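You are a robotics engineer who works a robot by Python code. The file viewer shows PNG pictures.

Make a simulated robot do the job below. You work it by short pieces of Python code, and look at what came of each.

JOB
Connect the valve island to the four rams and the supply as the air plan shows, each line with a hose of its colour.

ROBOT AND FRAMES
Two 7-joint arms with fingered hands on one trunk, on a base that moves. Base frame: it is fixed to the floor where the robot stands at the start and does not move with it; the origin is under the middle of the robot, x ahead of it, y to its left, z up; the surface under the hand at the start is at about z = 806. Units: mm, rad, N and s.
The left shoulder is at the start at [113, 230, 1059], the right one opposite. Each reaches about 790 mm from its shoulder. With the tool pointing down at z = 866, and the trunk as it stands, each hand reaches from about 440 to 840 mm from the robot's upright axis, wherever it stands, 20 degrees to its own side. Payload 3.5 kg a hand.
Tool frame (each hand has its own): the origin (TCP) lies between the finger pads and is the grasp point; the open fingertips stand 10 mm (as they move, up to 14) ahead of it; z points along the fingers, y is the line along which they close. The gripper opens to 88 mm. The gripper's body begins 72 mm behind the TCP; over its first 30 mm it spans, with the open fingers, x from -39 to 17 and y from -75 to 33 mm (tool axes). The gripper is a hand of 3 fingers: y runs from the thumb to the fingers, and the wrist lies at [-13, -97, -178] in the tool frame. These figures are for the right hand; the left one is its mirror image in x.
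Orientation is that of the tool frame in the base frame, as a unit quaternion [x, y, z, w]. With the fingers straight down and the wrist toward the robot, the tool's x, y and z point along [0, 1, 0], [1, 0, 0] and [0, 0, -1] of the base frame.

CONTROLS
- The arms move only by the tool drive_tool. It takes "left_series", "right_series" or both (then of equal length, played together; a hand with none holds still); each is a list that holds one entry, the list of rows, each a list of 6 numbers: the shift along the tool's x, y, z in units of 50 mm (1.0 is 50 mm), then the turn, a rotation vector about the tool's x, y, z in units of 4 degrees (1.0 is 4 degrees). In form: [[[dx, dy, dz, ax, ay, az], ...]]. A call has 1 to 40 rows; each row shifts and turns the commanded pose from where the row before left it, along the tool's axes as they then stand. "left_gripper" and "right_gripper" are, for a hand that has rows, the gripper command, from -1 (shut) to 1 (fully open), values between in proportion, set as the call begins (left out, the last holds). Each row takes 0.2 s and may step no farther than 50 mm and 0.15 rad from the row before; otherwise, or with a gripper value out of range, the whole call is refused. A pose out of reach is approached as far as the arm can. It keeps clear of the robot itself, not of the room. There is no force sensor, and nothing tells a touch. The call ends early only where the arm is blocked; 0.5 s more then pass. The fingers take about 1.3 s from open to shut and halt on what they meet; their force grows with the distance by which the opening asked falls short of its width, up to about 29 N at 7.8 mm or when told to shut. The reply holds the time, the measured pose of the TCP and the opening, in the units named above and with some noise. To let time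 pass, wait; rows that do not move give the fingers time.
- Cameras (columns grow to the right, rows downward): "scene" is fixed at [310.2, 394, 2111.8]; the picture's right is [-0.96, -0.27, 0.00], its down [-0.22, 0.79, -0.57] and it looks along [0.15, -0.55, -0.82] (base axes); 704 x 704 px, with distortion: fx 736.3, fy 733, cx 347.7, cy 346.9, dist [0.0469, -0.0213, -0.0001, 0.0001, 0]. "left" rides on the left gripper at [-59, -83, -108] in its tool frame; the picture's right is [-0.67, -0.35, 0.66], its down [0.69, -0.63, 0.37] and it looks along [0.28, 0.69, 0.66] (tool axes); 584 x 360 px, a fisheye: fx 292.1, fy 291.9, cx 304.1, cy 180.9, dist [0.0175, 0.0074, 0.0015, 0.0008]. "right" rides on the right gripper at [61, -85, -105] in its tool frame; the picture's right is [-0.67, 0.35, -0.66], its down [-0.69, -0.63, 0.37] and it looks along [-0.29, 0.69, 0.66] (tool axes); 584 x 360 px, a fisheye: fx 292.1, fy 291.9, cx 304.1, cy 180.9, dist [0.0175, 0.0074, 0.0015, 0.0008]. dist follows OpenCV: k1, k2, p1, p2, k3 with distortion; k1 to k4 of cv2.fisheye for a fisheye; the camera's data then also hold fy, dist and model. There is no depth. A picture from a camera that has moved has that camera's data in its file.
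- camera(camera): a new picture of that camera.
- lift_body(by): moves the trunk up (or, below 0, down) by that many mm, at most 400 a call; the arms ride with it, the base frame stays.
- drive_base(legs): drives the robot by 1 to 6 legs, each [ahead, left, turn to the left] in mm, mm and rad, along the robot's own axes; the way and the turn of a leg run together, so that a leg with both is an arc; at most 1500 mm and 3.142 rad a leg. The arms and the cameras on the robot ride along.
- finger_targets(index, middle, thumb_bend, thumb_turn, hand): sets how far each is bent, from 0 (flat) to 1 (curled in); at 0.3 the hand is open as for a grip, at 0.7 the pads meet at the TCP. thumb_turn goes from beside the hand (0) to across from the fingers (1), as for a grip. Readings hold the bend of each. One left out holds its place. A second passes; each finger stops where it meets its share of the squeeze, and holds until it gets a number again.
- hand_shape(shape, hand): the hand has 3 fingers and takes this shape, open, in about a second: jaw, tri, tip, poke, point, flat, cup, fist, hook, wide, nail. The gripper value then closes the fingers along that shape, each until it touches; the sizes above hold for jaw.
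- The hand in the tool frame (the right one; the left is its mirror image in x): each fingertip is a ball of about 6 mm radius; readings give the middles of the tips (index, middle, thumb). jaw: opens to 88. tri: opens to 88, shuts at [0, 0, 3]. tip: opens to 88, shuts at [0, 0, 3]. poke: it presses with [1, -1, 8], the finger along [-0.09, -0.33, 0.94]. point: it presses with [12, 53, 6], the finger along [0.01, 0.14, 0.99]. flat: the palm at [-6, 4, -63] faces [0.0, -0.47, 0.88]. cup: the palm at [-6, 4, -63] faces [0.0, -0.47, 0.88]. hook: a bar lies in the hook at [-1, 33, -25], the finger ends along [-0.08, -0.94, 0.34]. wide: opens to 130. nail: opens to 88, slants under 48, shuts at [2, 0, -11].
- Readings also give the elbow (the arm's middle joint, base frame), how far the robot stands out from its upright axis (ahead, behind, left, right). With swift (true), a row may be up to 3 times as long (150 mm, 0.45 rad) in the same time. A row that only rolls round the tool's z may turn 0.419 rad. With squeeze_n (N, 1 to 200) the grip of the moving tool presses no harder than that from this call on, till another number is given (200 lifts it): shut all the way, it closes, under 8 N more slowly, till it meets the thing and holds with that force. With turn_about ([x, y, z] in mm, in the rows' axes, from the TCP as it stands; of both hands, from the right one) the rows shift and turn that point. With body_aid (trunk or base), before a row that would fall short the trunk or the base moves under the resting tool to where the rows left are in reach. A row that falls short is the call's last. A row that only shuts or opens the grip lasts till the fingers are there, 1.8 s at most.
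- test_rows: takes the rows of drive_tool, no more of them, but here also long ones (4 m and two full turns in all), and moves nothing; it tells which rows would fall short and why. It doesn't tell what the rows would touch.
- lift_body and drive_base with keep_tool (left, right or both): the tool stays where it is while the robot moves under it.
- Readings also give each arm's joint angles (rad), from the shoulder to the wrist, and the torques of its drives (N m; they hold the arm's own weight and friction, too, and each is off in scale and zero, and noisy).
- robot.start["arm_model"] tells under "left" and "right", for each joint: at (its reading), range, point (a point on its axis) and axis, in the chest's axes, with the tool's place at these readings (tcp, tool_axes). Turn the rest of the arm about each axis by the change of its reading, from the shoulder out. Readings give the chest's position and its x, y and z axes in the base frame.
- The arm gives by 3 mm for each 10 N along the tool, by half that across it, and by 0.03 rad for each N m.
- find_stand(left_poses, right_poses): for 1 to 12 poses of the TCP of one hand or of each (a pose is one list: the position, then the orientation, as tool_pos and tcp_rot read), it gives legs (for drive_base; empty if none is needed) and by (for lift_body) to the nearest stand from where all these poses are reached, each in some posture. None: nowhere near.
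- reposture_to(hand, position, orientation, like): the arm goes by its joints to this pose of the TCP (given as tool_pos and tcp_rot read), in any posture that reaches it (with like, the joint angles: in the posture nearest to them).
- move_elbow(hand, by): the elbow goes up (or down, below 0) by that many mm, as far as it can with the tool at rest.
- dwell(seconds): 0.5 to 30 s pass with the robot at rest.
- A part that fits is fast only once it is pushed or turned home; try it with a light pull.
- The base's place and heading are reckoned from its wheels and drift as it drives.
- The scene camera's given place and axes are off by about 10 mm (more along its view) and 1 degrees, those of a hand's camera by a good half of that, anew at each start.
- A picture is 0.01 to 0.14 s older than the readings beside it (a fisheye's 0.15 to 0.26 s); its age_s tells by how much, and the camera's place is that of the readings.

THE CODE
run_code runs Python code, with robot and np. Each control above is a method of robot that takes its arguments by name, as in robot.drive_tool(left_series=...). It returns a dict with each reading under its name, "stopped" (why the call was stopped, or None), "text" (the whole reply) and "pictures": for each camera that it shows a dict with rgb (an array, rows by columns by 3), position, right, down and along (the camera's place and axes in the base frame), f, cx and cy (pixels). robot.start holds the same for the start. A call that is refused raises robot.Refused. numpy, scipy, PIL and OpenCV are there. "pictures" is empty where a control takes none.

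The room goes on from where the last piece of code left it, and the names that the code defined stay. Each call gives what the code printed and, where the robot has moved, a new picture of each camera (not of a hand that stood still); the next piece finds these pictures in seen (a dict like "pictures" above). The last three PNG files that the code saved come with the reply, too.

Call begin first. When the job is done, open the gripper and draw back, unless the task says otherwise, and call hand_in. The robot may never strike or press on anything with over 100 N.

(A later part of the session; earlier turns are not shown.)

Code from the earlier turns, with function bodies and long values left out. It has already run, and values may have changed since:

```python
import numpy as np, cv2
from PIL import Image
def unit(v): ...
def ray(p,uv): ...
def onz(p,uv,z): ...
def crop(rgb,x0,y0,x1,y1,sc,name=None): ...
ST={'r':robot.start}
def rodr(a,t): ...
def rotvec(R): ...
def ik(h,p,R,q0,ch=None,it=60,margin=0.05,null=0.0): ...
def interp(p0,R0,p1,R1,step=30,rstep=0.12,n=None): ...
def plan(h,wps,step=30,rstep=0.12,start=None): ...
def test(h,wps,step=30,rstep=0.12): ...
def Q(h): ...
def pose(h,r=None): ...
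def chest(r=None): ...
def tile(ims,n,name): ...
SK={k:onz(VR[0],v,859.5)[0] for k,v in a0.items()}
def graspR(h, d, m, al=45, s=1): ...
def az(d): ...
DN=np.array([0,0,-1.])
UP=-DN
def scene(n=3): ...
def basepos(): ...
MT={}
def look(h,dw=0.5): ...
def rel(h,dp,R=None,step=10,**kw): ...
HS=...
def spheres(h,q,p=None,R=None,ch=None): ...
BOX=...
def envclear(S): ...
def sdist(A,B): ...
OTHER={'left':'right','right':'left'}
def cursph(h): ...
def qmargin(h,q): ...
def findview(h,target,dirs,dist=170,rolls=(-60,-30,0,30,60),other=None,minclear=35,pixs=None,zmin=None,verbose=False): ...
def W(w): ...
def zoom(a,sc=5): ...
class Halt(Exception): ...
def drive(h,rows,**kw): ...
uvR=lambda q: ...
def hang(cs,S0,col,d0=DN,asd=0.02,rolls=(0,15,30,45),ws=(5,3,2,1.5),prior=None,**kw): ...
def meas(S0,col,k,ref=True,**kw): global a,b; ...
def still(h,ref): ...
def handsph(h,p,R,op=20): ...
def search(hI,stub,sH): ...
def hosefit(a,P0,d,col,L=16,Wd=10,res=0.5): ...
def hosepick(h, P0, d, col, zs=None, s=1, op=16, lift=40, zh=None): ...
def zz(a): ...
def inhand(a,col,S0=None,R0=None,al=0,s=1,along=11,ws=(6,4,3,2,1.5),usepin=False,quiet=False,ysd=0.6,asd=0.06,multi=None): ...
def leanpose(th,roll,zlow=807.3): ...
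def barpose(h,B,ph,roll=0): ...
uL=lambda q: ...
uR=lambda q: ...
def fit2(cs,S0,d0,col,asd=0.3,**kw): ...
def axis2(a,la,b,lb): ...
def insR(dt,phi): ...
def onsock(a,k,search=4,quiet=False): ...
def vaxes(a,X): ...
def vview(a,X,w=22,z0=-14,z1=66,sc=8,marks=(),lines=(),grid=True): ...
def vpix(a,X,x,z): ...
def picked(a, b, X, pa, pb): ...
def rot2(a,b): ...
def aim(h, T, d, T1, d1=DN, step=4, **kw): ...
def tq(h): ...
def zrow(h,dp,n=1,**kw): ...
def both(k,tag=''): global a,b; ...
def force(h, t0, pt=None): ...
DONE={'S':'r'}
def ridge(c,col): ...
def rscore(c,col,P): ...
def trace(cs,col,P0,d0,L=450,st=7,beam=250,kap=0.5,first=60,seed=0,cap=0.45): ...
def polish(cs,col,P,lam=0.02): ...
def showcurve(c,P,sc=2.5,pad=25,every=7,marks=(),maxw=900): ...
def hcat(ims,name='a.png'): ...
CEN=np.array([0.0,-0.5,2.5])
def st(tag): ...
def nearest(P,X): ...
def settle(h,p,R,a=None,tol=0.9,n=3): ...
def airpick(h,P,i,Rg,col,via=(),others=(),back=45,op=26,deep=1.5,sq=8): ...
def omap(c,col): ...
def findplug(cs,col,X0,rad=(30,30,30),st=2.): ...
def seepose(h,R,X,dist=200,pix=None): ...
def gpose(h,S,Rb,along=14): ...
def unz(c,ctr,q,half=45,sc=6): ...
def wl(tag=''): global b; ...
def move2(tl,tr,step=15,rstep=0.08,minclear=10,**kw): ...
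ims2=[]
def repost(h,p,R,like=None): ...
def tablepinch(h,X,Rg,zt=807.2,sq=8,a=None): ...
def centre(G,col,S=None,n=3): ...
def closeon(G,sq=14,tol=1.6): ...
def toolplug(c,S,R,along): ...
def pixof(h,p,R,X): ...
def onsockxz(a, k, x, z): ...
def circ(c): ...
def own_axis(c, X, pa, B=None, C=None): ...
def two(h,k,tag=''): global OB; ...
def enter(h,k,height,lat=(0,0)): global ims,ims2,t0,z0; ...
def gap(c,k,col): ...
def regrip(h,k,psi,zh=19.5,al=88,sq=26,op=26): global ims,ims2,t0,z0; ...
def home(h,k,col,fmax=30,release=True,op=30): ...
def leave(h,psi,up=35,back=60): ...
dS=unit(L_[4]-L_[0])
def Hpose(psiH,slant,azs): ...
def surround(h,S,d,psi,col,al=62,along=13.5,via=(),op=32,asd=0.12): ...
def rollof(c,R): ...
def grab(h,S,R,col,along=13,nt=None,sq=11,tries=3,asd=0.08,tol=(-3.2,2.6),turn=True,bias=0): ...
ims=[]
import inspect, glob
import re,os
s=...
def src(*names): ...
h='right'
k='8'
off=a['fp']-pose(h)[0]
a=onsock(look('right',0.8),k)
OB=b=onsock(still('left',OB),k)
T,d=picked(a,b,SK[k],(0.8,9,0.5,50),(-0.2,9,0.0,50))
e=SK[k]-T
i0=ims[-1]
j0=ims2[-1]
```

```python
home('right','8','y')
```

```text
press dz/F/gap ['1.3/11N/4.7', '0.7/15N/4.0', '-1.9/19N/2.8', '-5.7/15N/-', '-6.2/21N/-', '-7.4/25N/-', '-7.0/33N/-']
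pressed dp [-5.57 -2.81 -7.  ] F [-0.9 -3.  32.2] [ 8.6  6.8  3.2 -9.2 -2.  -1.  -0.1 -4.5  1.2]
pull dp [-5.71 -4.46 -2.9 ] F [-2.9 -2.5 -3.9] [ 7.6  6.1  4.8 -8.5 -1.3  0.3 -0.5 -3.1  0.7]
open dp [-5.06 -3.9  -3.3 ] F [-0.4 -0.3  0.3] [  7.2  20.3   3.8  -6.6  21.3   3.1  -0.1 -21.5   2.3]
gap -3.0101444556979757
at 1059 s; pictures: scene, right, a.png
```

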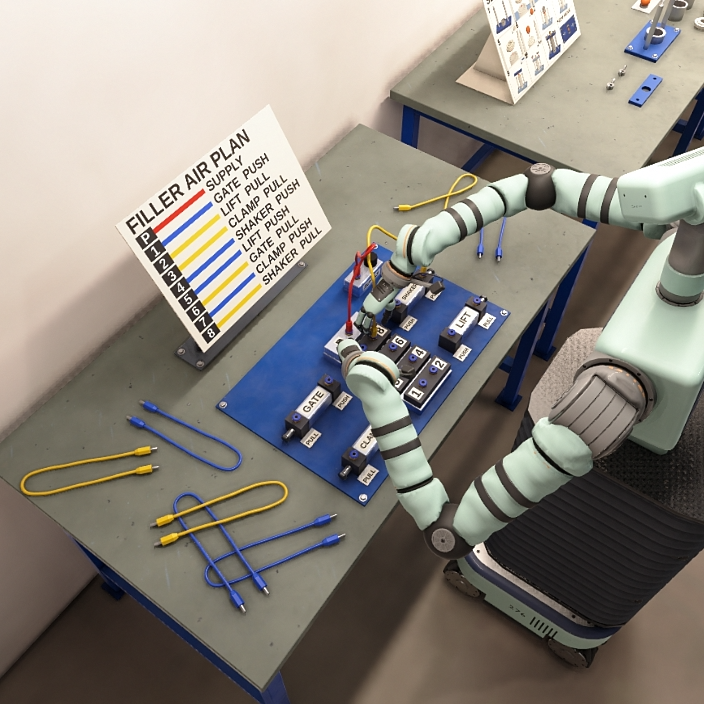

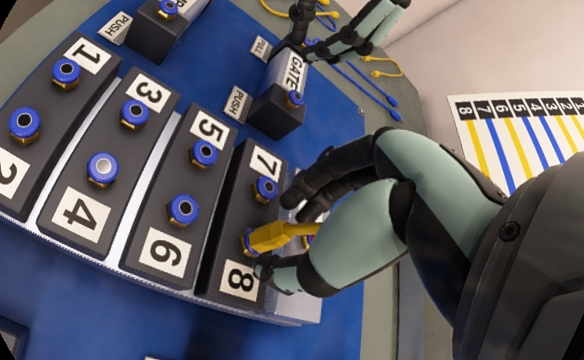

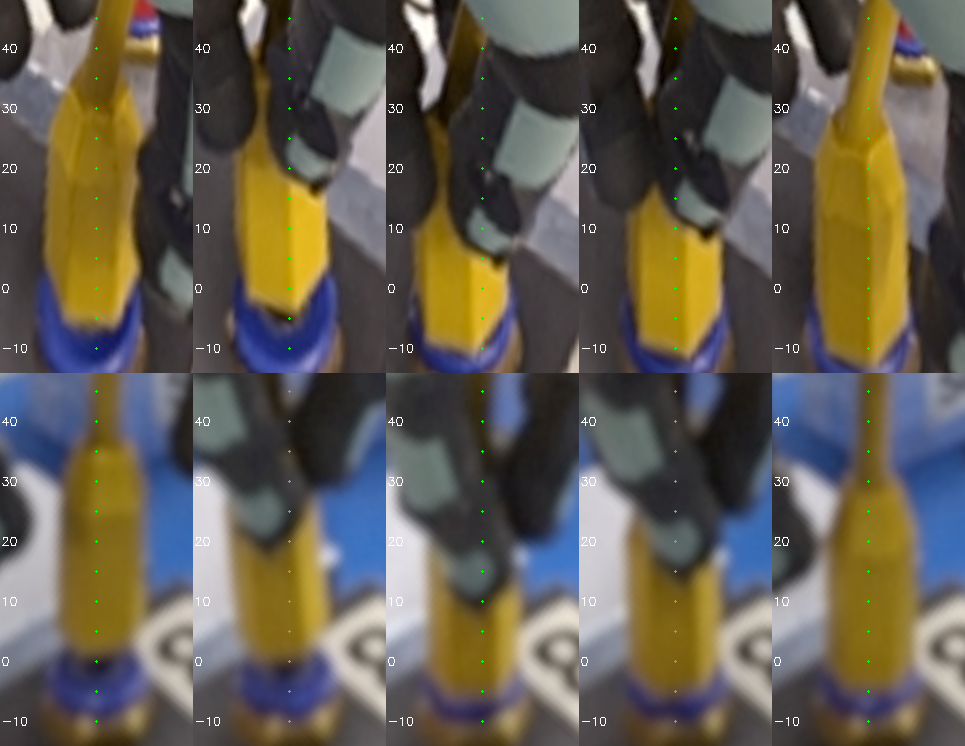

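```python
DONE.append('8') if isinstance(DONE,list) else DONE.add('8'); print(DONE)
leave('right',-20,up=35,back=70)
a=look('right'); b=still('left',OB)
print(pose('right')[0],Q('right'),Q('left'),chest()[0],basepos())
hcat([a['rgb'],b['rgb']])
s=scene(3); Image.fromarray(crop(s['rgb'],300,150,560,400,3.6)).save('b.png')
```

```text
Traceback (most recent call last):
  File "code188", line 1, in <module>
    DONE.append('8') if isinstance(DONE,list) else DONE.add('8'); print(DONE)
                                                   ^^^^^^^^
AttributeError: 'dict' object has no attribute 'add'
at 1059 s; pictures: none, as the robot has not moved
```

```python
print(DONE); DONE['8']='y'
leave('right',-20,up=35,back=70)
a=look('right'); b=still('left',OB)
print(pose('right')[0],Q('right'),Q('left'),chest()[0],basepos())
hcat([a['rgb'],b['rgb']])
s=scene(3); Image.fromarray(crop(s['rgb'],300,150,560,400,3.6)).save('b.png')
```

```text
{'S': 'r', 'P': 'r', 'Sl': 'y'}
[586.44  -9.73 927.4 ] [ 1.54  0.4  -1.31  1.56  1.5  -1.05  0.6 ] [ 0.39  0.74 -0.06  2.03 -2.65  1.48  2.73] [ 137.27 -148.17 1157.9 ] (array([ 124.97, -149.53]), np.float64(0.3741808698978984))
at 1062 s; pictures: scene, right, a.png, b.png
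```

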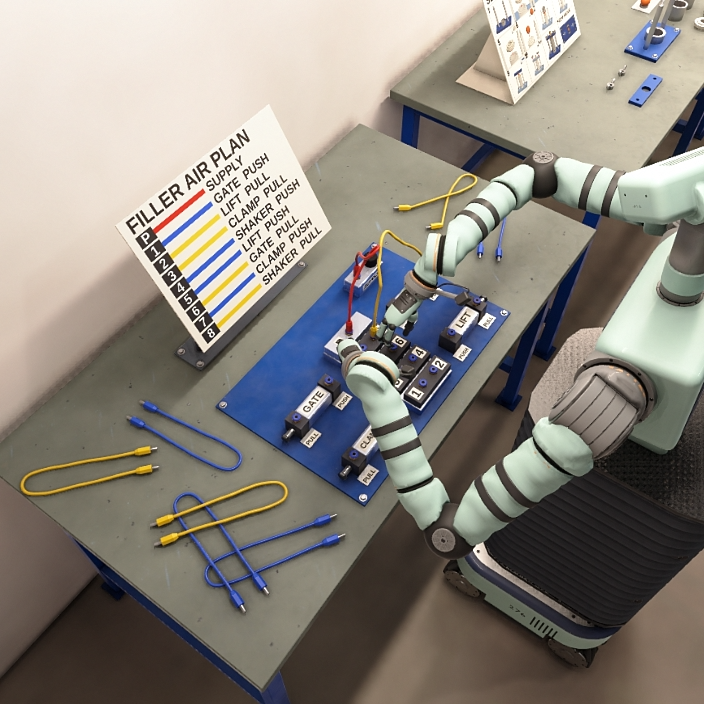

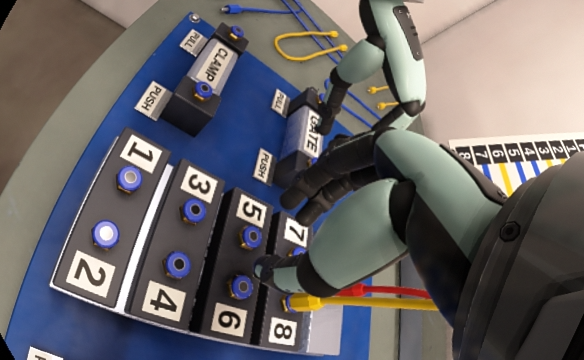

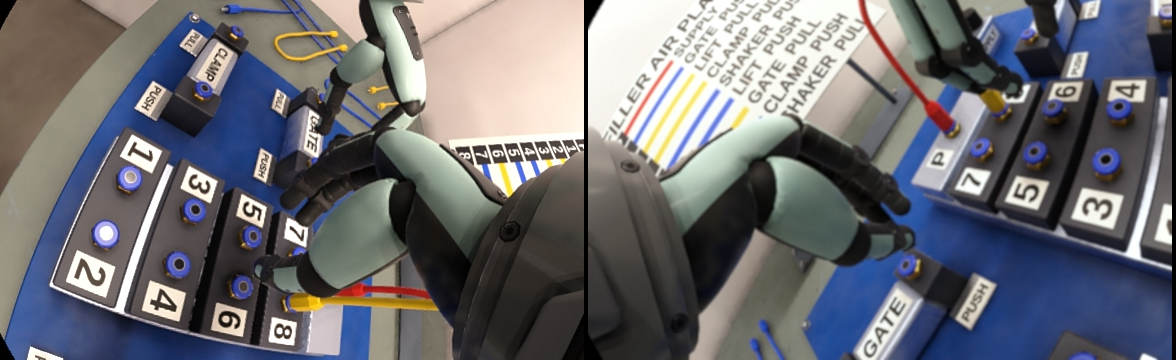

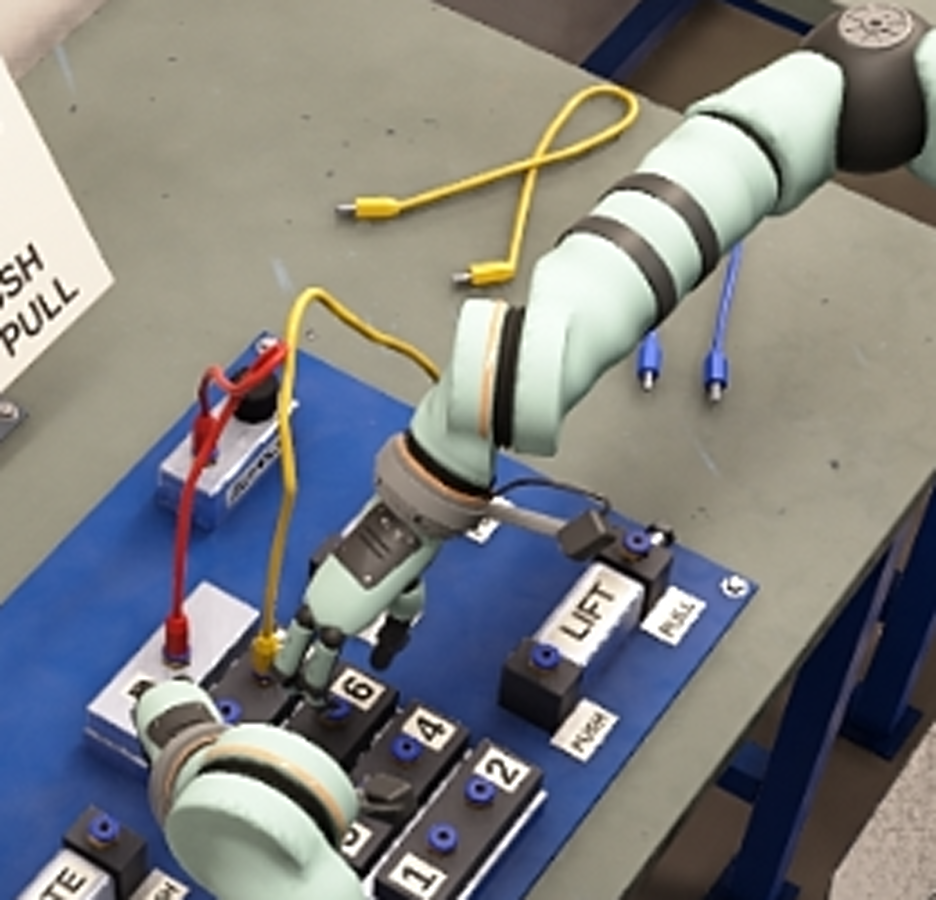

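```python
for px,u in [((387,232),660),((415,250),660),((381,285),657),((379,247),740)]:
    r=ray(s,np.array([px],float))[0]; t=(u-s['position'][0])/r[0]; print(px,s['position']+t*r)
print(HS); print(BOX); print(MT)
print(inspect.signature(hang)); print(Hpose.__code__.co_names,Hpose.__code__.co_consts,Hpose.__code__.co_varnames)
import dis
try: print(dS)
except Exception as e: print(e)
print(Hpose(-60,35,180))
print([f for f in os.listdir('.') if not f.startswith('lib')][:60])
```

```text
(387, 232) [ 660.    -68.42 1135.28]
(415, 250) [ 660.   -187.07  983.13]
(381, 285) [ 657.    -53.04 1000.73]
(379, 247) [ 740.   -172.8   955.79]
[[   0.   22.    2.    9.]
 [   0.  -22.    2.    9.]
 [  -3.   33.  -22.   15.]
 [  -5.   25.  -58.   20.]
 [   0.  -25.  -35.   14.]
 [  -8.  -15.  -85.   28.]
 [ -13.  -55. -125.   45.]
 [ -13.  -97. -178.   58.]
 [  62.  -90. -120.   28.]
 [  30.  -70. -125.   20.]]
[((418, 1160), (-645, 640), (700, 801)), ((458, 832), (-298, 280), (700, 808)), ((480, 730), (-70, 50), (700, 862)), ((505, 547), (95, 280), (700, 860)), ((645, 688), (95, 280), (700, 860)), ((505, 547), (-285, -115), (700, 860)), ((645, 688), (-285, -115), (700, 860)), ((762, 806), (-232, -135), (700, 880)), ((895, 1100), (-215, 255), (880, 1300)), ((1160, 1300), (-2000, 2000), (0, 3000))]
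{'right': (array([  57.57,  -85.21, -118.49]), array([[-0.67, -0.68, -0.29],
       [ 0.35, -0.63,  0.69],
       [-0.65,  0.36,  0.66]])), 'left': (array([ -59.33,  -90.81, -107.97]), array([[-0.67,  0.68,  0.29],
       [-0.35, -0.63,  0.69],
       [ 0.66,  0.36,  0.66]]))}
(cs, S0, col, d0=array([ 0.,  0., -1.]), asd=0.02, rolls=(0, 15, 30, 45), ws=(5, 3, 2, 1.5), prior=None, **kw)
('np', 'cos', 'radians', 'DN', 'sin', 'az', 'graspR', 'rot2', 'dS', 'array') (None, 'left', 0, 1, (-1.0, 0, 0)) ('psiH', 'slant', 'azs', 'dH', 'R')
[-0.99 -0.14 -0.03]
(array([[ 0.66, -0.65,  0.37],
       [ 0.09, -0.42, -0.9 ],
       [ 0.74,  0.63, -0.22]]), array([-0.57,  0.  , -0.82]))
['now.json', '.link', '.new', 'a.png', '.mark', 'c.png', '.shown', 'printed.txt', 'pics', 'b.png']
at 1062 s; pictures: none, as the robot has not moved
```

```python
code='''
PLAN={'P':('S','r'),'1':('Gs','b'),'2':('Ll','y'),'3':('Cl','y'),'4':('Ss','b'),'5':('Ls','b'),'6':('Gl','y'),'7':('Cs','b'),'8':('Sl','y')}
def arch(k,L=420):
    A=SK[k]+[0,0,30]; B=SK[PLAN[k][0]]+[0,0,30]; t=np.linspace(0,1,45)[:,None]
    for H in np.arange(100,400,2.):
        P=(1-t)**3*A+3*(1-t)**2*t*(A+[0,0,H])+3*(1-t)*t**2*(B+[0,0,H])+t**3*B
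        if np.linalg.norm(np.diff(P,axis=0),axis=1).sum()>L: break
    return np.vstack([SK[k]+[0,0,10],SK[k]+[0,0,20],P,SK[PLAN[k][0]]+[0,0,20],SK[PLAN[k][0]]+[0,0,10]])
def handS(h,p,R):
    L=HS[:,:3]*([1,1,1] if h=='right' else [-1,1,1]); return np.c_[L@R.T+p,HS[:,3]]
def hoseclear(S,Ps):
    if not len(Ps): return 999.
    P=np.vstack(Ps); return float((np.linalg.norm(S[:,None,:3]-P[None],axis=2)-S[:,3:4]-3).min())
'''
open('lib36.py','w').write(code); exec(code)
AR={k:arch(k) for k in PLAN}; print({k:round(AR[k][:,2].max()) for k in AR})
def best(k,done,h='right',extra=()):
    Ps=[AR[d] for d in done]+list(extra); out=[]
    for psi in range(-80,81,10):
        c=1e9
        for al,z in ((62,33),(62,18),(62,60),(70,31)):
            R=graspR(h,DN,az(psi),al,1); c=min(c,hoseclear(handS(h,SK[k]+[0,0,z]-R@CEN,R),Ps))
        out.append(c)
    return ' '.join('%4.0f'%min(c,99) for c in out)
print('psi      ',' '.join('%4d'%p for p in range(-80,81,10)))
for name,order in [('A','7654321'),('R','1765342')]:
    done=['P','8']; print(name)
    for k in order:
        for kk in (k,PLAN[k][0]):
            print('%-3s right'%kk,best(kk,done))
            if kk in('Gs','Gl','3') : print('%-3s left '%kk,best(kk,done,'left'))
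        done.append(k)
```

```text
{'P': 1067, '1': 1056, '2': 1047, '3': 1046, '4': 1071, '5': 1066, '6': 1026, '7': 1065, '8': 1047}
psi        -80  -70  -60  -50  -40  -30  -20  -10    0   10   20   30   40   50   60   70   80
A
7   right   20   25   23   19   15   12    9    0  -10  -20  -30  -43  -56  -37  -35  -53  -53
Cs  right   99   99   99   99   99   99   99   99   99   99   99   93   80   64   51   45   36
6   right    4    8   11   13   16   21   26   32   36   26    9   -8  -25  -38  -53  -49  -44
Gl  right   99   83   65   48   32   18    3   -8  -10   -8   -1    9   22   32   45   65   84
Gl  left    99   99   99   99   99   99   99   99   99   99   99   99   75   50   26    7   -1
5   right   -4    7    7    6    6    4    2    0   -3   -6   -9  -12  -21  -35  -53  -44  -38
Ls  right   78   79   81   81   82   84   87   90   95   99   99   85   68   50   33   16    1
4   right    2    7    9   12   16   14    4   -7  -17  -24  -33  -44  -38  -26  -15  -23  -40
Ss  right  -58  -56  -43  -24  -23   -3    1   -8  -18  -28  -38  -42  -43  -34  -22  -11    1
3   right    4    9   15   19   15   12    9    1  -16  -32  -44  -51  -40  -47  -54  -54  -37
3   left   -41  -34  -31  -39  -39  -29  -21  -15   -7  -10  -10  -11  -16  -15  -11   -5   -4
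Cl  right   90   91   87   81   71   61   51   40   25    9   -7  -20  -38  -46  -33  -13  -20
2   right    5   10   12   14   17   21   27   32   21   10   -0  -10  -18  -24  -33  -40  -40
Ll  right   54   57   54   52   52   54   56   56   58   60   63   68   73   79   84   75   64
1   right    3    8   13   19   15   12    9    1   -9  -19  -29  -39  -57  -50  -53  -47  -50
Gs  right  -35  -47  -54  -57  -58  -48  -42  -40  -38  -40  -32  -25  -17  -19  -19  -28   -5
Gs  left    -5  -11  -16  -28  -38  -39  -33  -32  -27  -22  -26  -41  -51  -55  -56  -54  -49
R
1   right   99   99   99   99   99   99   99   99   99   99   99   88   70   53   38   26   10
Gs  right   99   99   99   99   99   93   76   60   46   29   15    7   -9  -19  -19  -28   -5
Gs  left    99   99   99   99   99   99   94   89   85   82   81   80   78   76   75   76   78
7   right  -40  -48  -43  -27  -29   -4    9    0  -10  -20  -30  -43  -56  -37  -35  -53  -53
Cs  right   80   72   64   54   44   34   23   12    2   -8  -17  -22  -30  -36  -39  -36  -34
6   right  -25  -19   -9    2   15   21   26   32   36   26    9   -8  -25  -38  -53  -49  -44
Gl  right   94   83   65   48   32   18    3   -8  -14  -31  -41  -34  -18  -12    5   23   35
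Gl  left    94   89   83   77   71   66   62   59   57   55   55   52   51   50   26    7   -1
5   right  -37  -39  -43  -34  -23  -10    2    0   -3   -6   -9  -12  -21  -35  -53  -44  -38
Ls  right   77   79   81   81   82   84   87   90   95   97   99   85   68   50   33   16    1
3   right  -15  -17  -22  -25  -26  -25  -21  -16  -16  -32  -44  -51  -40  -23  -22  -23  -35
3   left   -43  -35  -32  -39  -39  -29  -21  -23  -26  -26  -24  -19  -15  -13  -11   -7   -2
Cl  right   90   91   87   81   71   61   51   40   25    9   -7  -20  -38  -46  -33  -15  -20
4   right  -18   -8   -9  -13  -14  -10  -11  -11  -17  -24  -33  -44  -38  -26  -15  -23  -40
Ss  right  -58  -56  -43  -24  -23   -3    1   -8  -18  -28  -38  -42  -43  -34  -22  -11    1
2   right   -2   -6  -12  -16  -15  -10  -11  -10   -7   -2   -0  -10  -18  -24  -33  -40  -40
Ll  right   54   57   54   52   52   54   56   56   58   60   63   68   73   79   84   75   64
at 1062 s; pictures: none, as the robot has not moved
```

```python
print('psi            ',' '.join('%4d'%p for p in range(-80,81,10)))
for kk,done in [('Gs','P87'),('Gs','P876'),('Gl','P871'),('6','P871'),('5','P8761'),('4','P87651'),('3','P876541'),('3','P87651'),('4','P876513'),('1','P87654'),('1','P876542'),('2','P8765413')]:
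    print('%-3s%-9s right'%(kk,done),best(kk,done))
    if kk in ('Gs','3','Gl'): print('%-3s%-9s left '%(kk,done),best(kk,done,'left'))
```

```text
psi              -80  -70  -60  -50  -40  -30  -20  -10    0   10   20   30   40   50   60   70   80
Gs P87       right    0  -16  -32  -45  -51  -46  -42  -39  -35  -30  -29  -24  -17  -19  -19  -28   -5
Gs P87       left    81   77   74   72   66   62   57   54   51   39   17   -6  -22  -32  -48  -47  -49
Gs P876      right  -17  -16  -32  -45  -51  -46  -42  -40  -38  -40  -32  -25  -17  -19  -19  -28   -5
Gs P876      left    -5  -11  -16  -28  -38  -39  -33  -32  -27  -22  -16  -12  -22  -32  -48  -47  -49
Gl P871      right   94   83   65   48   32   18    3   -8  -14  -31  -41  -34  -18  -12    5   23   35
Gl P871      left    94   89   83   77   71   66   62   59   57   55   55   52   51   50   26    7   -1
6  P871      right  -25  -19   -9    2   15   21   26   32   36   26    9   -8  -25  -38  -53  -49  -44
5  P8761     right  -37  -39  -43  -34  -23  -10    2    0   -3   -6   -9  -12  -21  -35  -53  -44  -38
4  P87651    right  -18   -8   -5   -1    4    9    4   -7  -17  -24  -33  -44  -38  -26  -15  -23  -40
3  P876541   right  -15  -17  -22  -25  -26  -25  -21  -16  -16  -32  -44  -51  -40  -47  -54  -54  -37
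3  P876541   left   -43  -35  -32  -39  -39  -29  -21  -23  -26  -26  -24  -19  -16  -15  -11   -7   -4
3  P87651    right  -15  -17  -22  -25  -26  -25  -21  -16  -16  -32  -44  -51  -40  -23  -22  -23  -35
3  P87651    left   -43  -35  -32  -39  -39  -29  -21  -23  -26  -26  -24  -19  -15  -13  -11   -7   -2
4  P876513   right  -18   -8   -9  -13  -14  -10  -11  -11  -17  -24  -33  -44  -38  -26  -15  -23  -40
1  P87654    right   38   43   45   46   48   52   49   45   31   14   -4  -21  -37  -50  -53  -47  -50
1  P876542   right   30   26   23   19   15   12    9    1   -9  -19  -29  -39  -57  -50  -53  -47  -50
2  P8765413  right   -2   -6  -12  -16  -15  -10  -11  -10   -7   -2   -0  -10  -18  -24  -33  -40  -40
at 1062 s; pictures: none, as the robot has not moved
```

```python
import itertools
opts=[('right',p,al) for p in range(-60,41,10) for al in (60,68)]+[('left',p,al) for p in range(-30,51,10) for al in (60,68)]
CL={}
for kk in SK:
    M={d:[] for d in AR}
    for hh,psi,al in opts:
        R=graspR(hh,DN,az(psi),al,1); S_=np.vstack([handS(hh,SK[kk]+[0,0,z]-R@CEN,R) for z in (18,33,55)])
        for d in AR: M[d].append(hoseclear(S_,[AR[d]]))
    CL[kk]={d:np.array(v) for d,v in M.items()}
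isr=np.array([o[0]=='right' for o in opts])
for onlyright in (True,False):
    res=[]
    for order in itertools.permutations('1234567'):
        done=['P','8']; L=[]
        for k in order:
            for kk in (k,PLAN[k][0]):
                c=np.min([CL[kk][d] for d in done],0)-(0 if not onlyright else 999*~isr); i=np.argmax(np.minimum(c,40)+isr*0.1); L.append((kk,opts[i],c[i]))
            done.append(k)
        res.append((sum(max(0,8-x[2])**2 for x in L),order,L))
    res.sort(key=lambda x:x[0])
    for r in res[:8]: print(round(r[0]),''.join(r[1]),[(x[0],x[1][0][0],x[1][1],x[1][2],round(x[2])) for x in r[2] if x[2]<10])
    print()
```

```text
212 3176542 [('7', 'r', -20, 60, 9), ('Gl', 'r', -60, 60, 2), ('5', 'r', -10, 68, 0), ('4', 'r', -60, 68, -3), ('2', 'r', 20, 60, 7)]
244 1763542 [('7', 'r', -20, 60, 9), ('3', 'r', 10, 68, 0), ('5', 'r', -10, 68, 0), ('4', 'r', -60, 68, -3), ('2', 'r', 20, 60, 7)]
279 1376542 [('3', 'r', 10, 68, 0), ('7', 'r', -20, 60, 9), ('Gl', 'r', -60, 60, 2), ('5', 'r', -10, 68, 0), ('4', 'r', -60, 68, -3), ('2', 'r', 20, 60, 7)]
279 1736542 [('7', 'r', -20, 60, 9), ('3', 'r', 10, 68, 0), ('Gl', 'r', -60, 60, 2), ('5', 'r', -10, 68, 0), ('4', 'r', -60, 68, -3), ('2', 'r', 20, 60, 7)]
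296 3175642 [('7', 'r', -20, 60, 9), ('5', 'r', 10, 68, 7), ('6', 'r', 30, 60, -4), ('Gl', 'r', -60, 60, 2), ('4', 'r', -60, 68, -3), ('2', 'r', 20, 60, 7)]
334 1765432 [('7', 'r', -20, 60, 9), ('5', 'r', -10, 60, 6), ('3', 'r', -10, 68, -10), ('2', 'r', 20, 60, 7)]
355 3175462 [('7', 'r', -20, 60, 9), ('5', 'r', 10, 68, 7), ('4', 'r', -60, 68, -3), ('6', 'r', 30, 60, -6), ('Gl', 'r', -60, 60, 2), ('2', 'r', 20, 60, 7)]
355 3175426 [('7', 'r', -20, 60, 9), ('5', 'r', 10, 68, 7), ('4', 'r', -60, 68, -3), ('2', 'r', 20, 60, 7), ('6', 'r', 30, 60, -6), ('Gl', 'r', -60, 60, 2)]

4 7531642 [('6', 'l', 50, 60, 6)]
4 3175642 [('7', 'r', -20, 60, 9), ('5', 'r', 10, 68, 7), ('6', 'l', 50, 60, 6)]
4 3715642 [('5', 'r', 10, 68, 7), ('6', 'l', 50, 60, 6)]
4 3751642 [('5', 'r', 10, 68, 7), ('6', 'l', 50, 60, 6)]
4 7315642 [('5', 'r', 10, 68, 7), ('6', 'l', 50, 60, 6)]
4 7351642 [('5', 'r', 10, 68, 7), ('6', 'l', 50, 60, 6)]
34 5371642 [('7', 'l', -30, 68, 2), ('6', 'l', 50, 60, 6)]
34 5731642 [('7', 'l', -30, 68, 2), ('6', 'l', 50, 60, 6)]
at 1062 s; pictures: none, as the robot has not moved
```

```python
code='''
HOSE={}
def dense(S):
    # fill the gaps between the arm's spheres
    A=S[10:]; out=[S,0.5*(A[1:]+A[:-1]),0.5*(S[6:7]+S[7:8]),0.5*(S[5:6]+S[6:7])]
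    return np.vstack(out)
def simpath(h,wps,q0=None,start=None,other=None,ch=None,step=30,rstep=0.2):
    p,R=start or pose(h); q=Q(h) if q0 is None else q0; O=cursph(OTHER[h]) if other is None else other
    worst=dict(err=0,margin=9,env=1e9,other=1e9,hose=999)
    for w in wps:
        p1=np.array(w[0],float); R1=R if w[1] is None else w[1]
        for pp,RR in interp(p,R,p1,R1,step,rstep):
            q,e,er=ik(h,pp,RR,q,ch,it=14,null=0.1,margin=0.03); S=spheres(h,q,pp,RR,ch)
            worst['err']=max(worst['err'],e+er*300); worst['margin']=min(worst['margin'],qmargin(h,q))
            worst['env']=min(worst['env'],envclear(S[2:]).min()); worst['other']=min(worst['other'],sdist(S,O)); worst['hose']=min(worst['hose'],hoseclear(dense(S),list(HOSE.values())))
        p,R=p1,R1
    worst={k:round(float(v),2) for k,v in worst.items()}; worst['q']=q
    return worst
HMIN=[-3]
def move(h,wps,step=30,rstep=0.12,quiet=False,check=True,**kw):
    rows,(p,R)=plan(h,wps,step,rstep)
    p0,R0=pose(h); big=len(wps)>1 or np.linalg.norm(p-p0)>15 or np.linalg.norm(rotvec(R@R0.T))>0.1
    if check and big:
        t=test(h,wps,max(step,30),max(rstep,0.12))
        if not t.startswith('every row'): raise Halt('test: '+t)
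        w=simpath(h,wps)
        if check==True and (w['other']<8 or w['env']<0 or w['hose']<HMIN[0]): raise Halt('sim: %s'%w)
    r=drive(h,rows,**kw)
    pp,RR=pose(h); e=np.linalg.norm(pp-p); er=np.degrees(np.linalg.norm(rotvec(RR@R.T)))
    if not quiet or e>5 or er>2: print(h,'at',pp,'err',pp-p,'rot %.1f'%er,'w',r[h+'_grip_width'],'margin %.2f'%qmargin(h,Q(h)))
    if e>10 or er>5: raise Halt('fell short')
    return r
'''
open('lib37.py','w').write(code); exec(code)
HOSE['8']=AR['8']; HOSE['P']=AR['P']
vr=findview('right',[690,-120,990],[(-1,-0.3,0.35),(-1,-0.5,0.2)],dist=330,verbose=True)
vl=findview('left',[690,-100,990],[(-0.7,1,0.2),(-0.4,1,0.3)],dist=330,verbose=True)
print(simpath('right',[((520,-20,960),None),vr[0][1:3]]))
print(simpath('left',[(pose('left')[0]+[-10,10,50],None),vl[0][1:3]]))
```

```text
2.89 [ 642.29  103.14 1036.98] [ 0.38  0.85  0.12  2.04 -2.02  1.08  2.09] (np.float64(154.6973977388152), np.float64(80.28845084687133), 0, 30)
2.87 [660.95 111.87 986.01] [ 0.68  0.86 -0.07  1.43 -1.83  1.59  2.35] (np.float64(109.30316603820106), np.float64(87.70394911348384), 1, -30)
2.86 [ 685.52  111.92 1018.6 ] [ 0.72  0.92 -0.1   1.51 -1.79  1.43  2.03] (np.float64(137.91650869520333), np.float64(105.94863551690139), 1, 0)
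2.86 [ 678.48   97.97 1027.3 ] [ 0.66  0.74  0.08  1.44 -1.72  1.48  2.24] (np.float64(101.58395420222672), np.float64(89.6226189152329), 1, -30)
Traceback (most recent call last):
  File "code194", line 38, in <module>
    print(simpath('right',[((520,-20,960),None),vr[0][1:3]]))
                                                ~~^^^
IndexError: list index out of range
at 1062 s; pictures: none, as the robot has not moved
```

```python
move('left',[(pose('left')[0]+[-10,10,50],None),vl[0][1:3]],step=25)
b=look('left')
Rg=graspR('right',az(110),DN,0,1); Rm=graspR('right',DN,az(-45),80,1)
wps=[((530,-40,960),None),((520,-250,960),Rm),((570,-440,900),Rg)]
print(simpath('right',wps))
move('right',wps,step=30)
a=look('right'); s=scene(3)
hcat([a['rgb'],b['rgb']])
```

```text
left at [ 642.62  103.51 1034.8 ] err [ 0.33  0.37 -2.18] rot 0.3 w 5.5 margin 0.46
{'err': 0.0, 'margin': 0.07, 'env': 83.4, 'other': 91.54, 'hose': 59.07, 'q': array([ 0.96,  1.6 , -1.16,  2.19,  1.16, -0.8 ,  1.03])}
right at [ 570.66 -439.22  900.5 ] err [0.66 0.78 0.5 ] rot 0.3 w 31.3 margin 0.30
at 1071 s; pictures: scene, right, left, a.png
```

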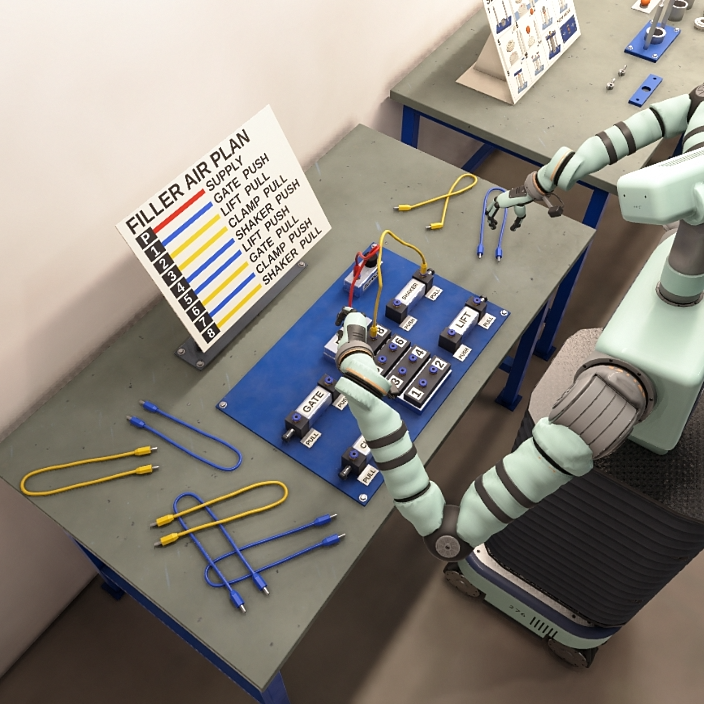

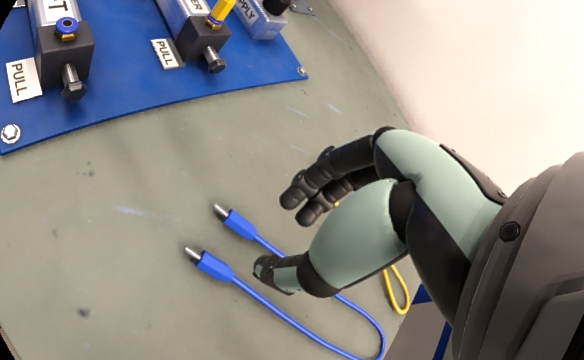

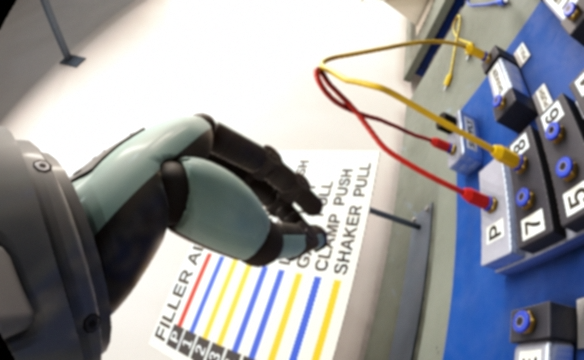

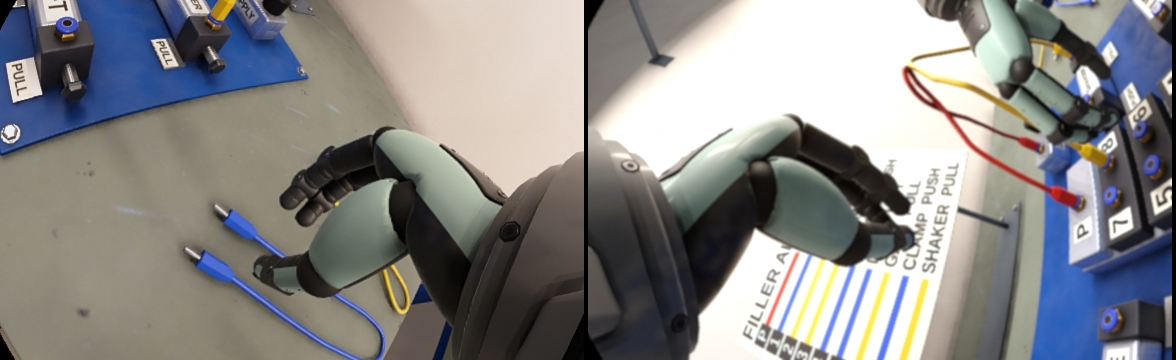

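```python
b=look('left')
for k,col in (('8','y'),('P','r')):
    P=trace([b,s],col,SK[k]+[0,0,32],UP,L=406,first=20); P=polish([b,s],col,P); print(k,P[::6].round(0).tolist(),P[-1]-SK[PLAN[k][0]]); globals()['T'+k]=P
hcat([showcurve(b,T8,maxw=450),showcurve(s,T8,maxw=300),showcurve(b,TP,maxw=450),showcurve(s,TP,maxw=300)])
for px in [(186,250),(231,277),(245,286),(262,298)]: print(px,onz(a,np.array([px],float),808))
Image.fromarray(crop(a['rgb'],160,180,330,340,5)).save('b.png')
```

```text
8 [[655.0, -32.0, 889.0], [657.0, -37.0, 930.0], [661.0, -50.0, 970.0], [661.0, -55.0, 1010.0], [648.0, -33.0, 1039.0], [624.0, -1.0, 1040.0], [601.0, 26.0, 1019.0], [589.0, 50.0, 987.0], [582.0, 62.0, 948.0], [602.0, 63.0, 914.0]] [-46.61 292.24  35.26]
P [[706.0, -14.0, 894.0], [715.0, -26.0, 932.0], [716.0, -37.0, 973.0], [714.0, -62.0, 1005.0], [701.0, -78.0, 1042.0], [683.0, -73.0, 1077.0], [671.0, -41.0, 1101.0], [656.0, -17.0, 1132.0], [641.0, 7.0, 1162.0], [626.0, 32.0, 1193.0]] [-168.82  200.15  355.55]
(186, 250) [[ 553.94 -420.27  808.  ]]
(231, 277) [[ 574.08 -457.28  808.  ]]
(245, 286) [[ 580.17 -470.28  808.  ]]
(262, 298) [[ 587.09 -487.72  808.  ]]
at 1071 s; pictures: scene, a.png, b.png
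```

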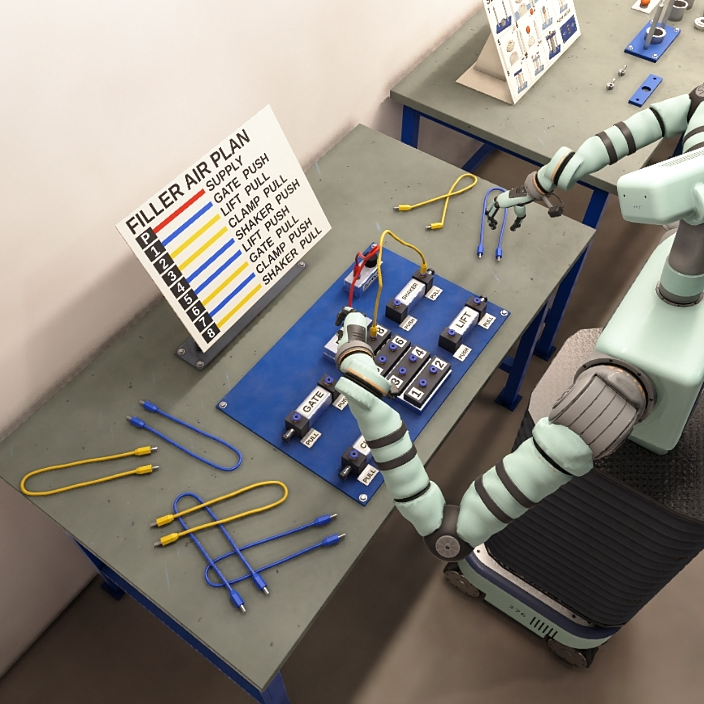

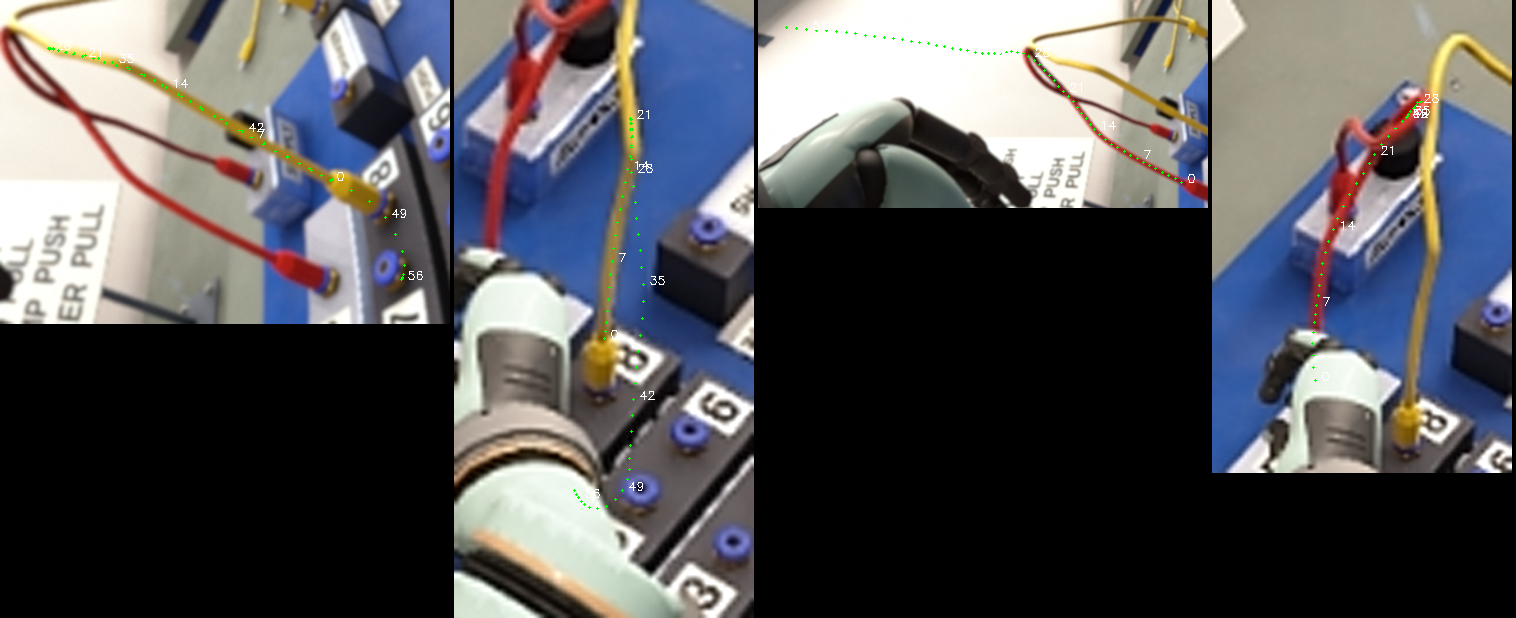

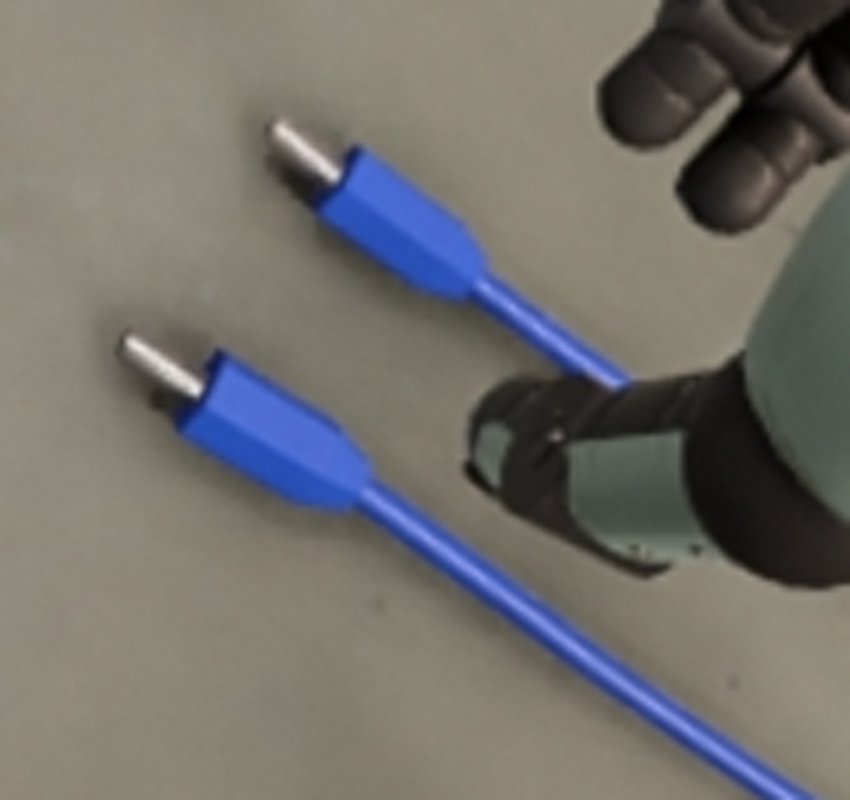

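```python
h='right'; d=az(115); Rg=graspR(h,d,DN,0,1); X=np.array([581.,-472,807])
print(ST['r']['right_shape'])
move(h,[(X+[0,0,50]-20*d,Rg)],grip=W(18),squeeze_n=200,quiet=True); a=look(h)
f=hosefit(a,X-4*d,d,'b',L=12); print(f)
X=f[0]+4*f[1]; Rg=graspR(h,f[1],DN,0,1)
a,ims=tablepinch(h,X,Rg,a=a); hcat(ims)
```

```text
tri
(array([ 581.94, -475.98,  807.  ]), array([-0.34,  0.94,  0.  ]), 49, 6.5)
down [ 0.66 -0.4   0.88] F [0.9  0.11 1.14] tipz [807.01 807.78 808.6 ]
tips [ 8.2  5.2  4.1 -6.2  5.6  3.9  1.5 -9.8  4.9]
at 1080 s; pictures: scene, right, a.png
```

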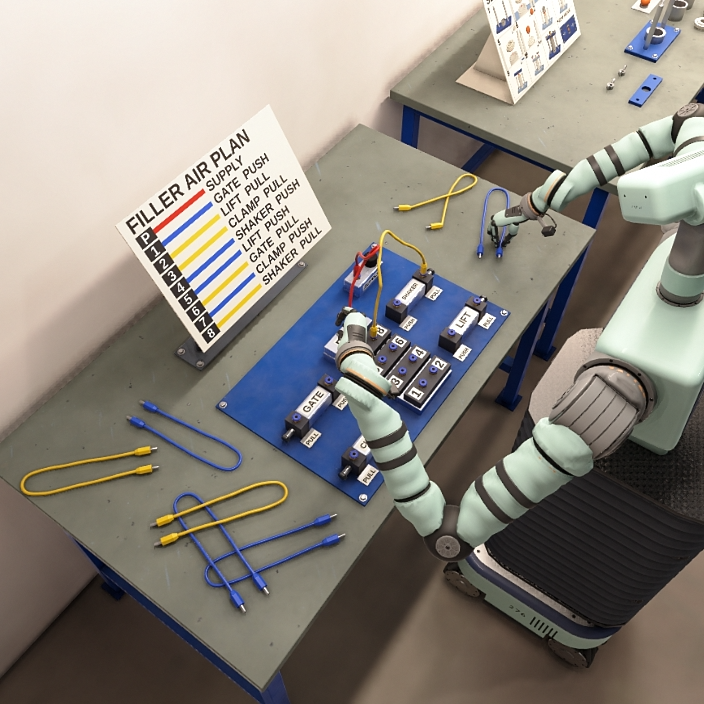

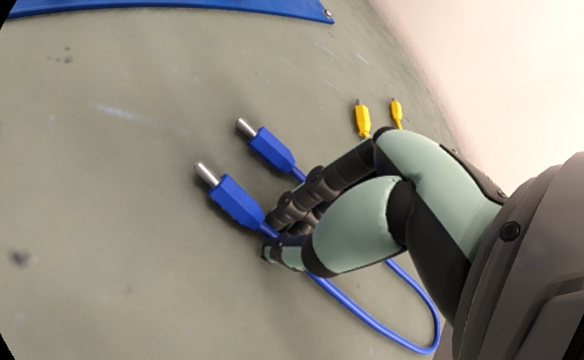

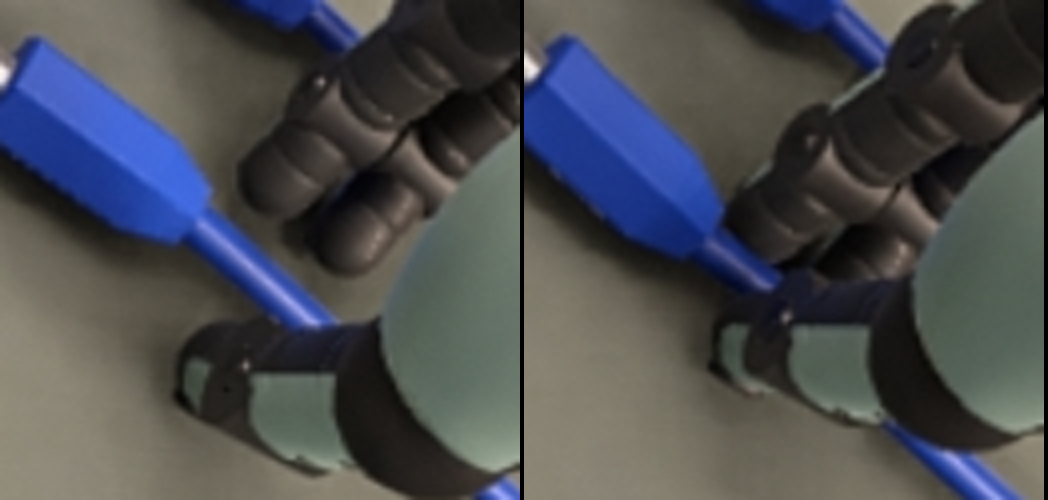

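```python
rel(h,[0,0,25],step=5,quiet=True); a=look(h); print(a['tips'].ravel()); i1=zoom(a,4)
p,R=pose(h); d=R[:,0]; d=unit([d[0],d[1],0]); ax=np.cross(d,UP)
wps=[(p+[5,0,70],rodr(ax,np.radians(20))@R),(p+[10,20,160],rodr(ax,np.radians(40))@R),(p+[10,50,240],rodr(ax,np.radians(55))@R)]
print(simpath(h,wps))
if a['tips'][0,1]-a['tips'][2,1]>13:
    move(h,wps,step=12,rstep=0.06); a=look(h); print(a['tips'].ravel())
hcat([i1,zoom(a,4)])
```

```text
[ 8.8  4.1  3.6 -7.2  5.3  4.6  1.5 -9.8  4.9]
{'err': 0.01, 'margin': 0.1, 'env': 64.08, 'other': 373.2, 'hose': 202.06, 'q': array([ 0.59,  1.49, -0.35,  1.74,  2.74, -1.12,  0.41])}
right at [ 590.17 -421.65 1075.7 ] err [-0.25 -0.01  0.6 ] rot 0.3 w 0.0 margin -0.02
[ 8.8  4.1  3.6 -7.2  5.1  4.2  1.5 -9.8  4.9]
at 1087 s; pictures: scene, right, a.png
```

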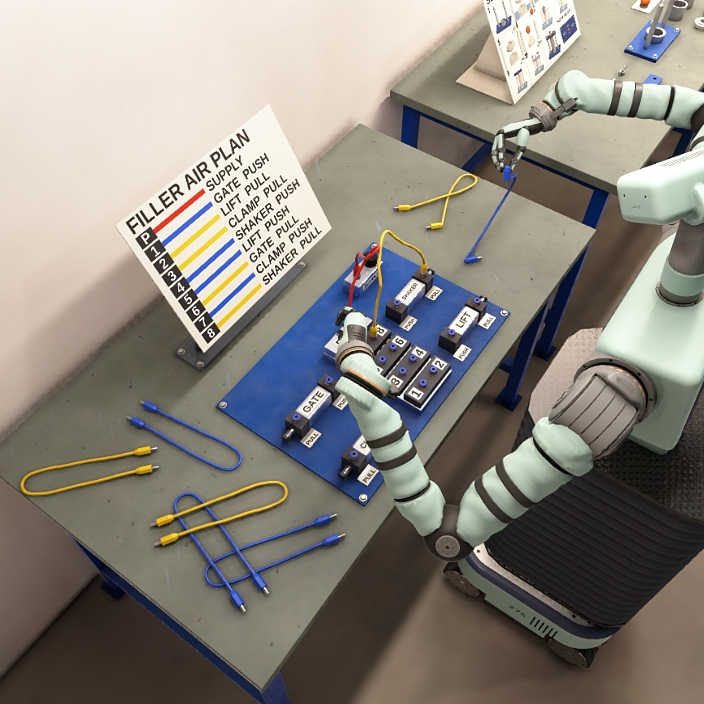

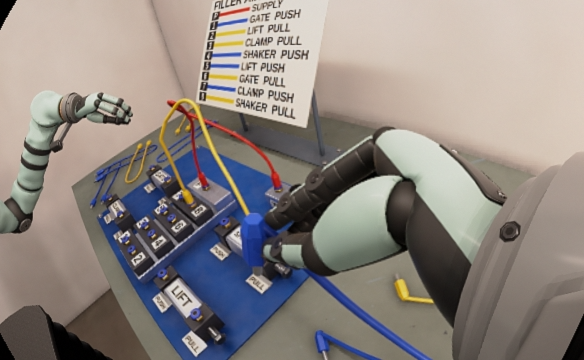

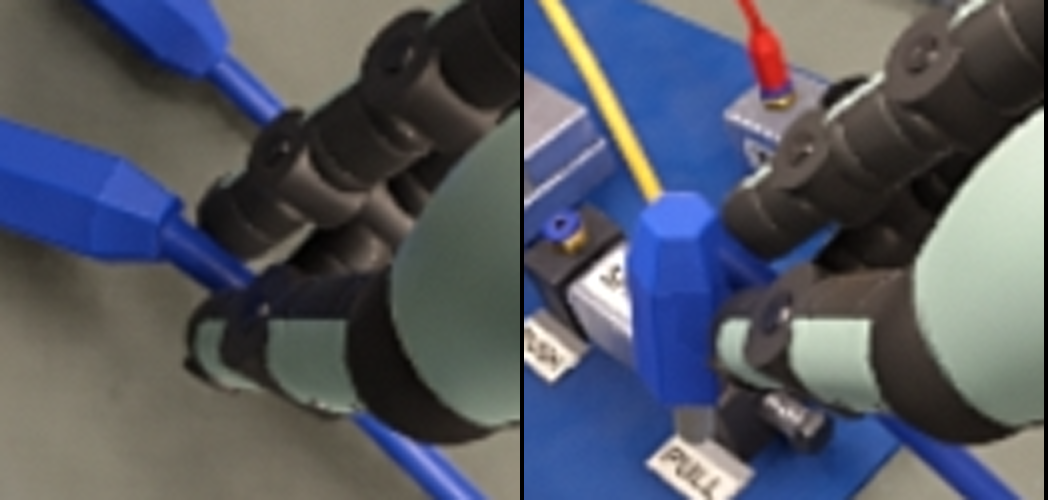

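```python
print(Q('right'),[j['range'] for j in robot.start['arm_model']['right']['joints']] if 'joints' in robot.start['arm_model']['right'] else robot.start['arm_model']['right'])
RH=graspR('left',DN,az(-60),0,1); print(RH)
pL=seepose('left',RH,[600,-440,950],dist=330); print(pL)
wps=[((560,60,1060),None),((520,-60,1060),RH),(pL,RH)]
print(simpath('left',wps)); print(test('left',wps))
```

```text
[ 0.71  1.61 -0.56  1.76  2.88 -1.03  0.26] {'at': [1.12469, 2.56005, -0.46688, 1.88426, 2.78467, -1.4193, 0.5421], 'range': [[-1.15192, 2.96706], [-0.40143, 2.56563], [-2.56563, 2.56563], [0.03491, 2.51327], [-2.86234, 2.86234], [-2.86234, 2.86234], [-3.00197, 3.00197]], 'point': [[36.4, -171.6, 0.7], [54.3, -235.7, 11.7], [2.3, -294.9, 55.9], [-98.9, -435.3, 179.6], [-31.6, -442.4, 247.7], [131.6, -417.7, 350.3], [175.9, -417.8, 317.7]], 'axis': [[-0.0013, -0.955, 0.2967], [-0.4289, -0.2675, -0.8629], [-0.5755, -0.6553, 0.4892], [-0.4288, 0.7512, 0.5018], [0.8399, 0.1269, 0.5278], [0.6673, -0.742, 0.0642], [0.8053, -0.0011, -0.5929]], 'slides': [False, False, False, False, False, False, False], 'tcp': [275.4, -405.3, 207.6], 'tool_axes': [[0.0004, 1.0, -0.0013], [0.9581, 0.0, 0.2864], [0.2864, -0.0014, -0.9581]]}
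[[-0.   -0.87  0.5 ]
 [-0.   -0.5  -0.87]
 [ 1.   -0.    0.  ]]
[ 590.02 -252.34  964.17]
{'err': 0.0, 'margin': 0.11, 'env': 24.26, 'other': 170.09, 'hose': 10.35, 'q': array([ 0.74,  0.33, -0.62,  1.56, -1.43,  1.05,  0.04])}
every row is in reach
left fingertips at the last pose, as now bent (base frame): [[357.0, -714.0, 957.0], [357.0, -714.0, 971.0], [373.0, -710.0, 964.0]]
at 1087 s; pictures: scene
```

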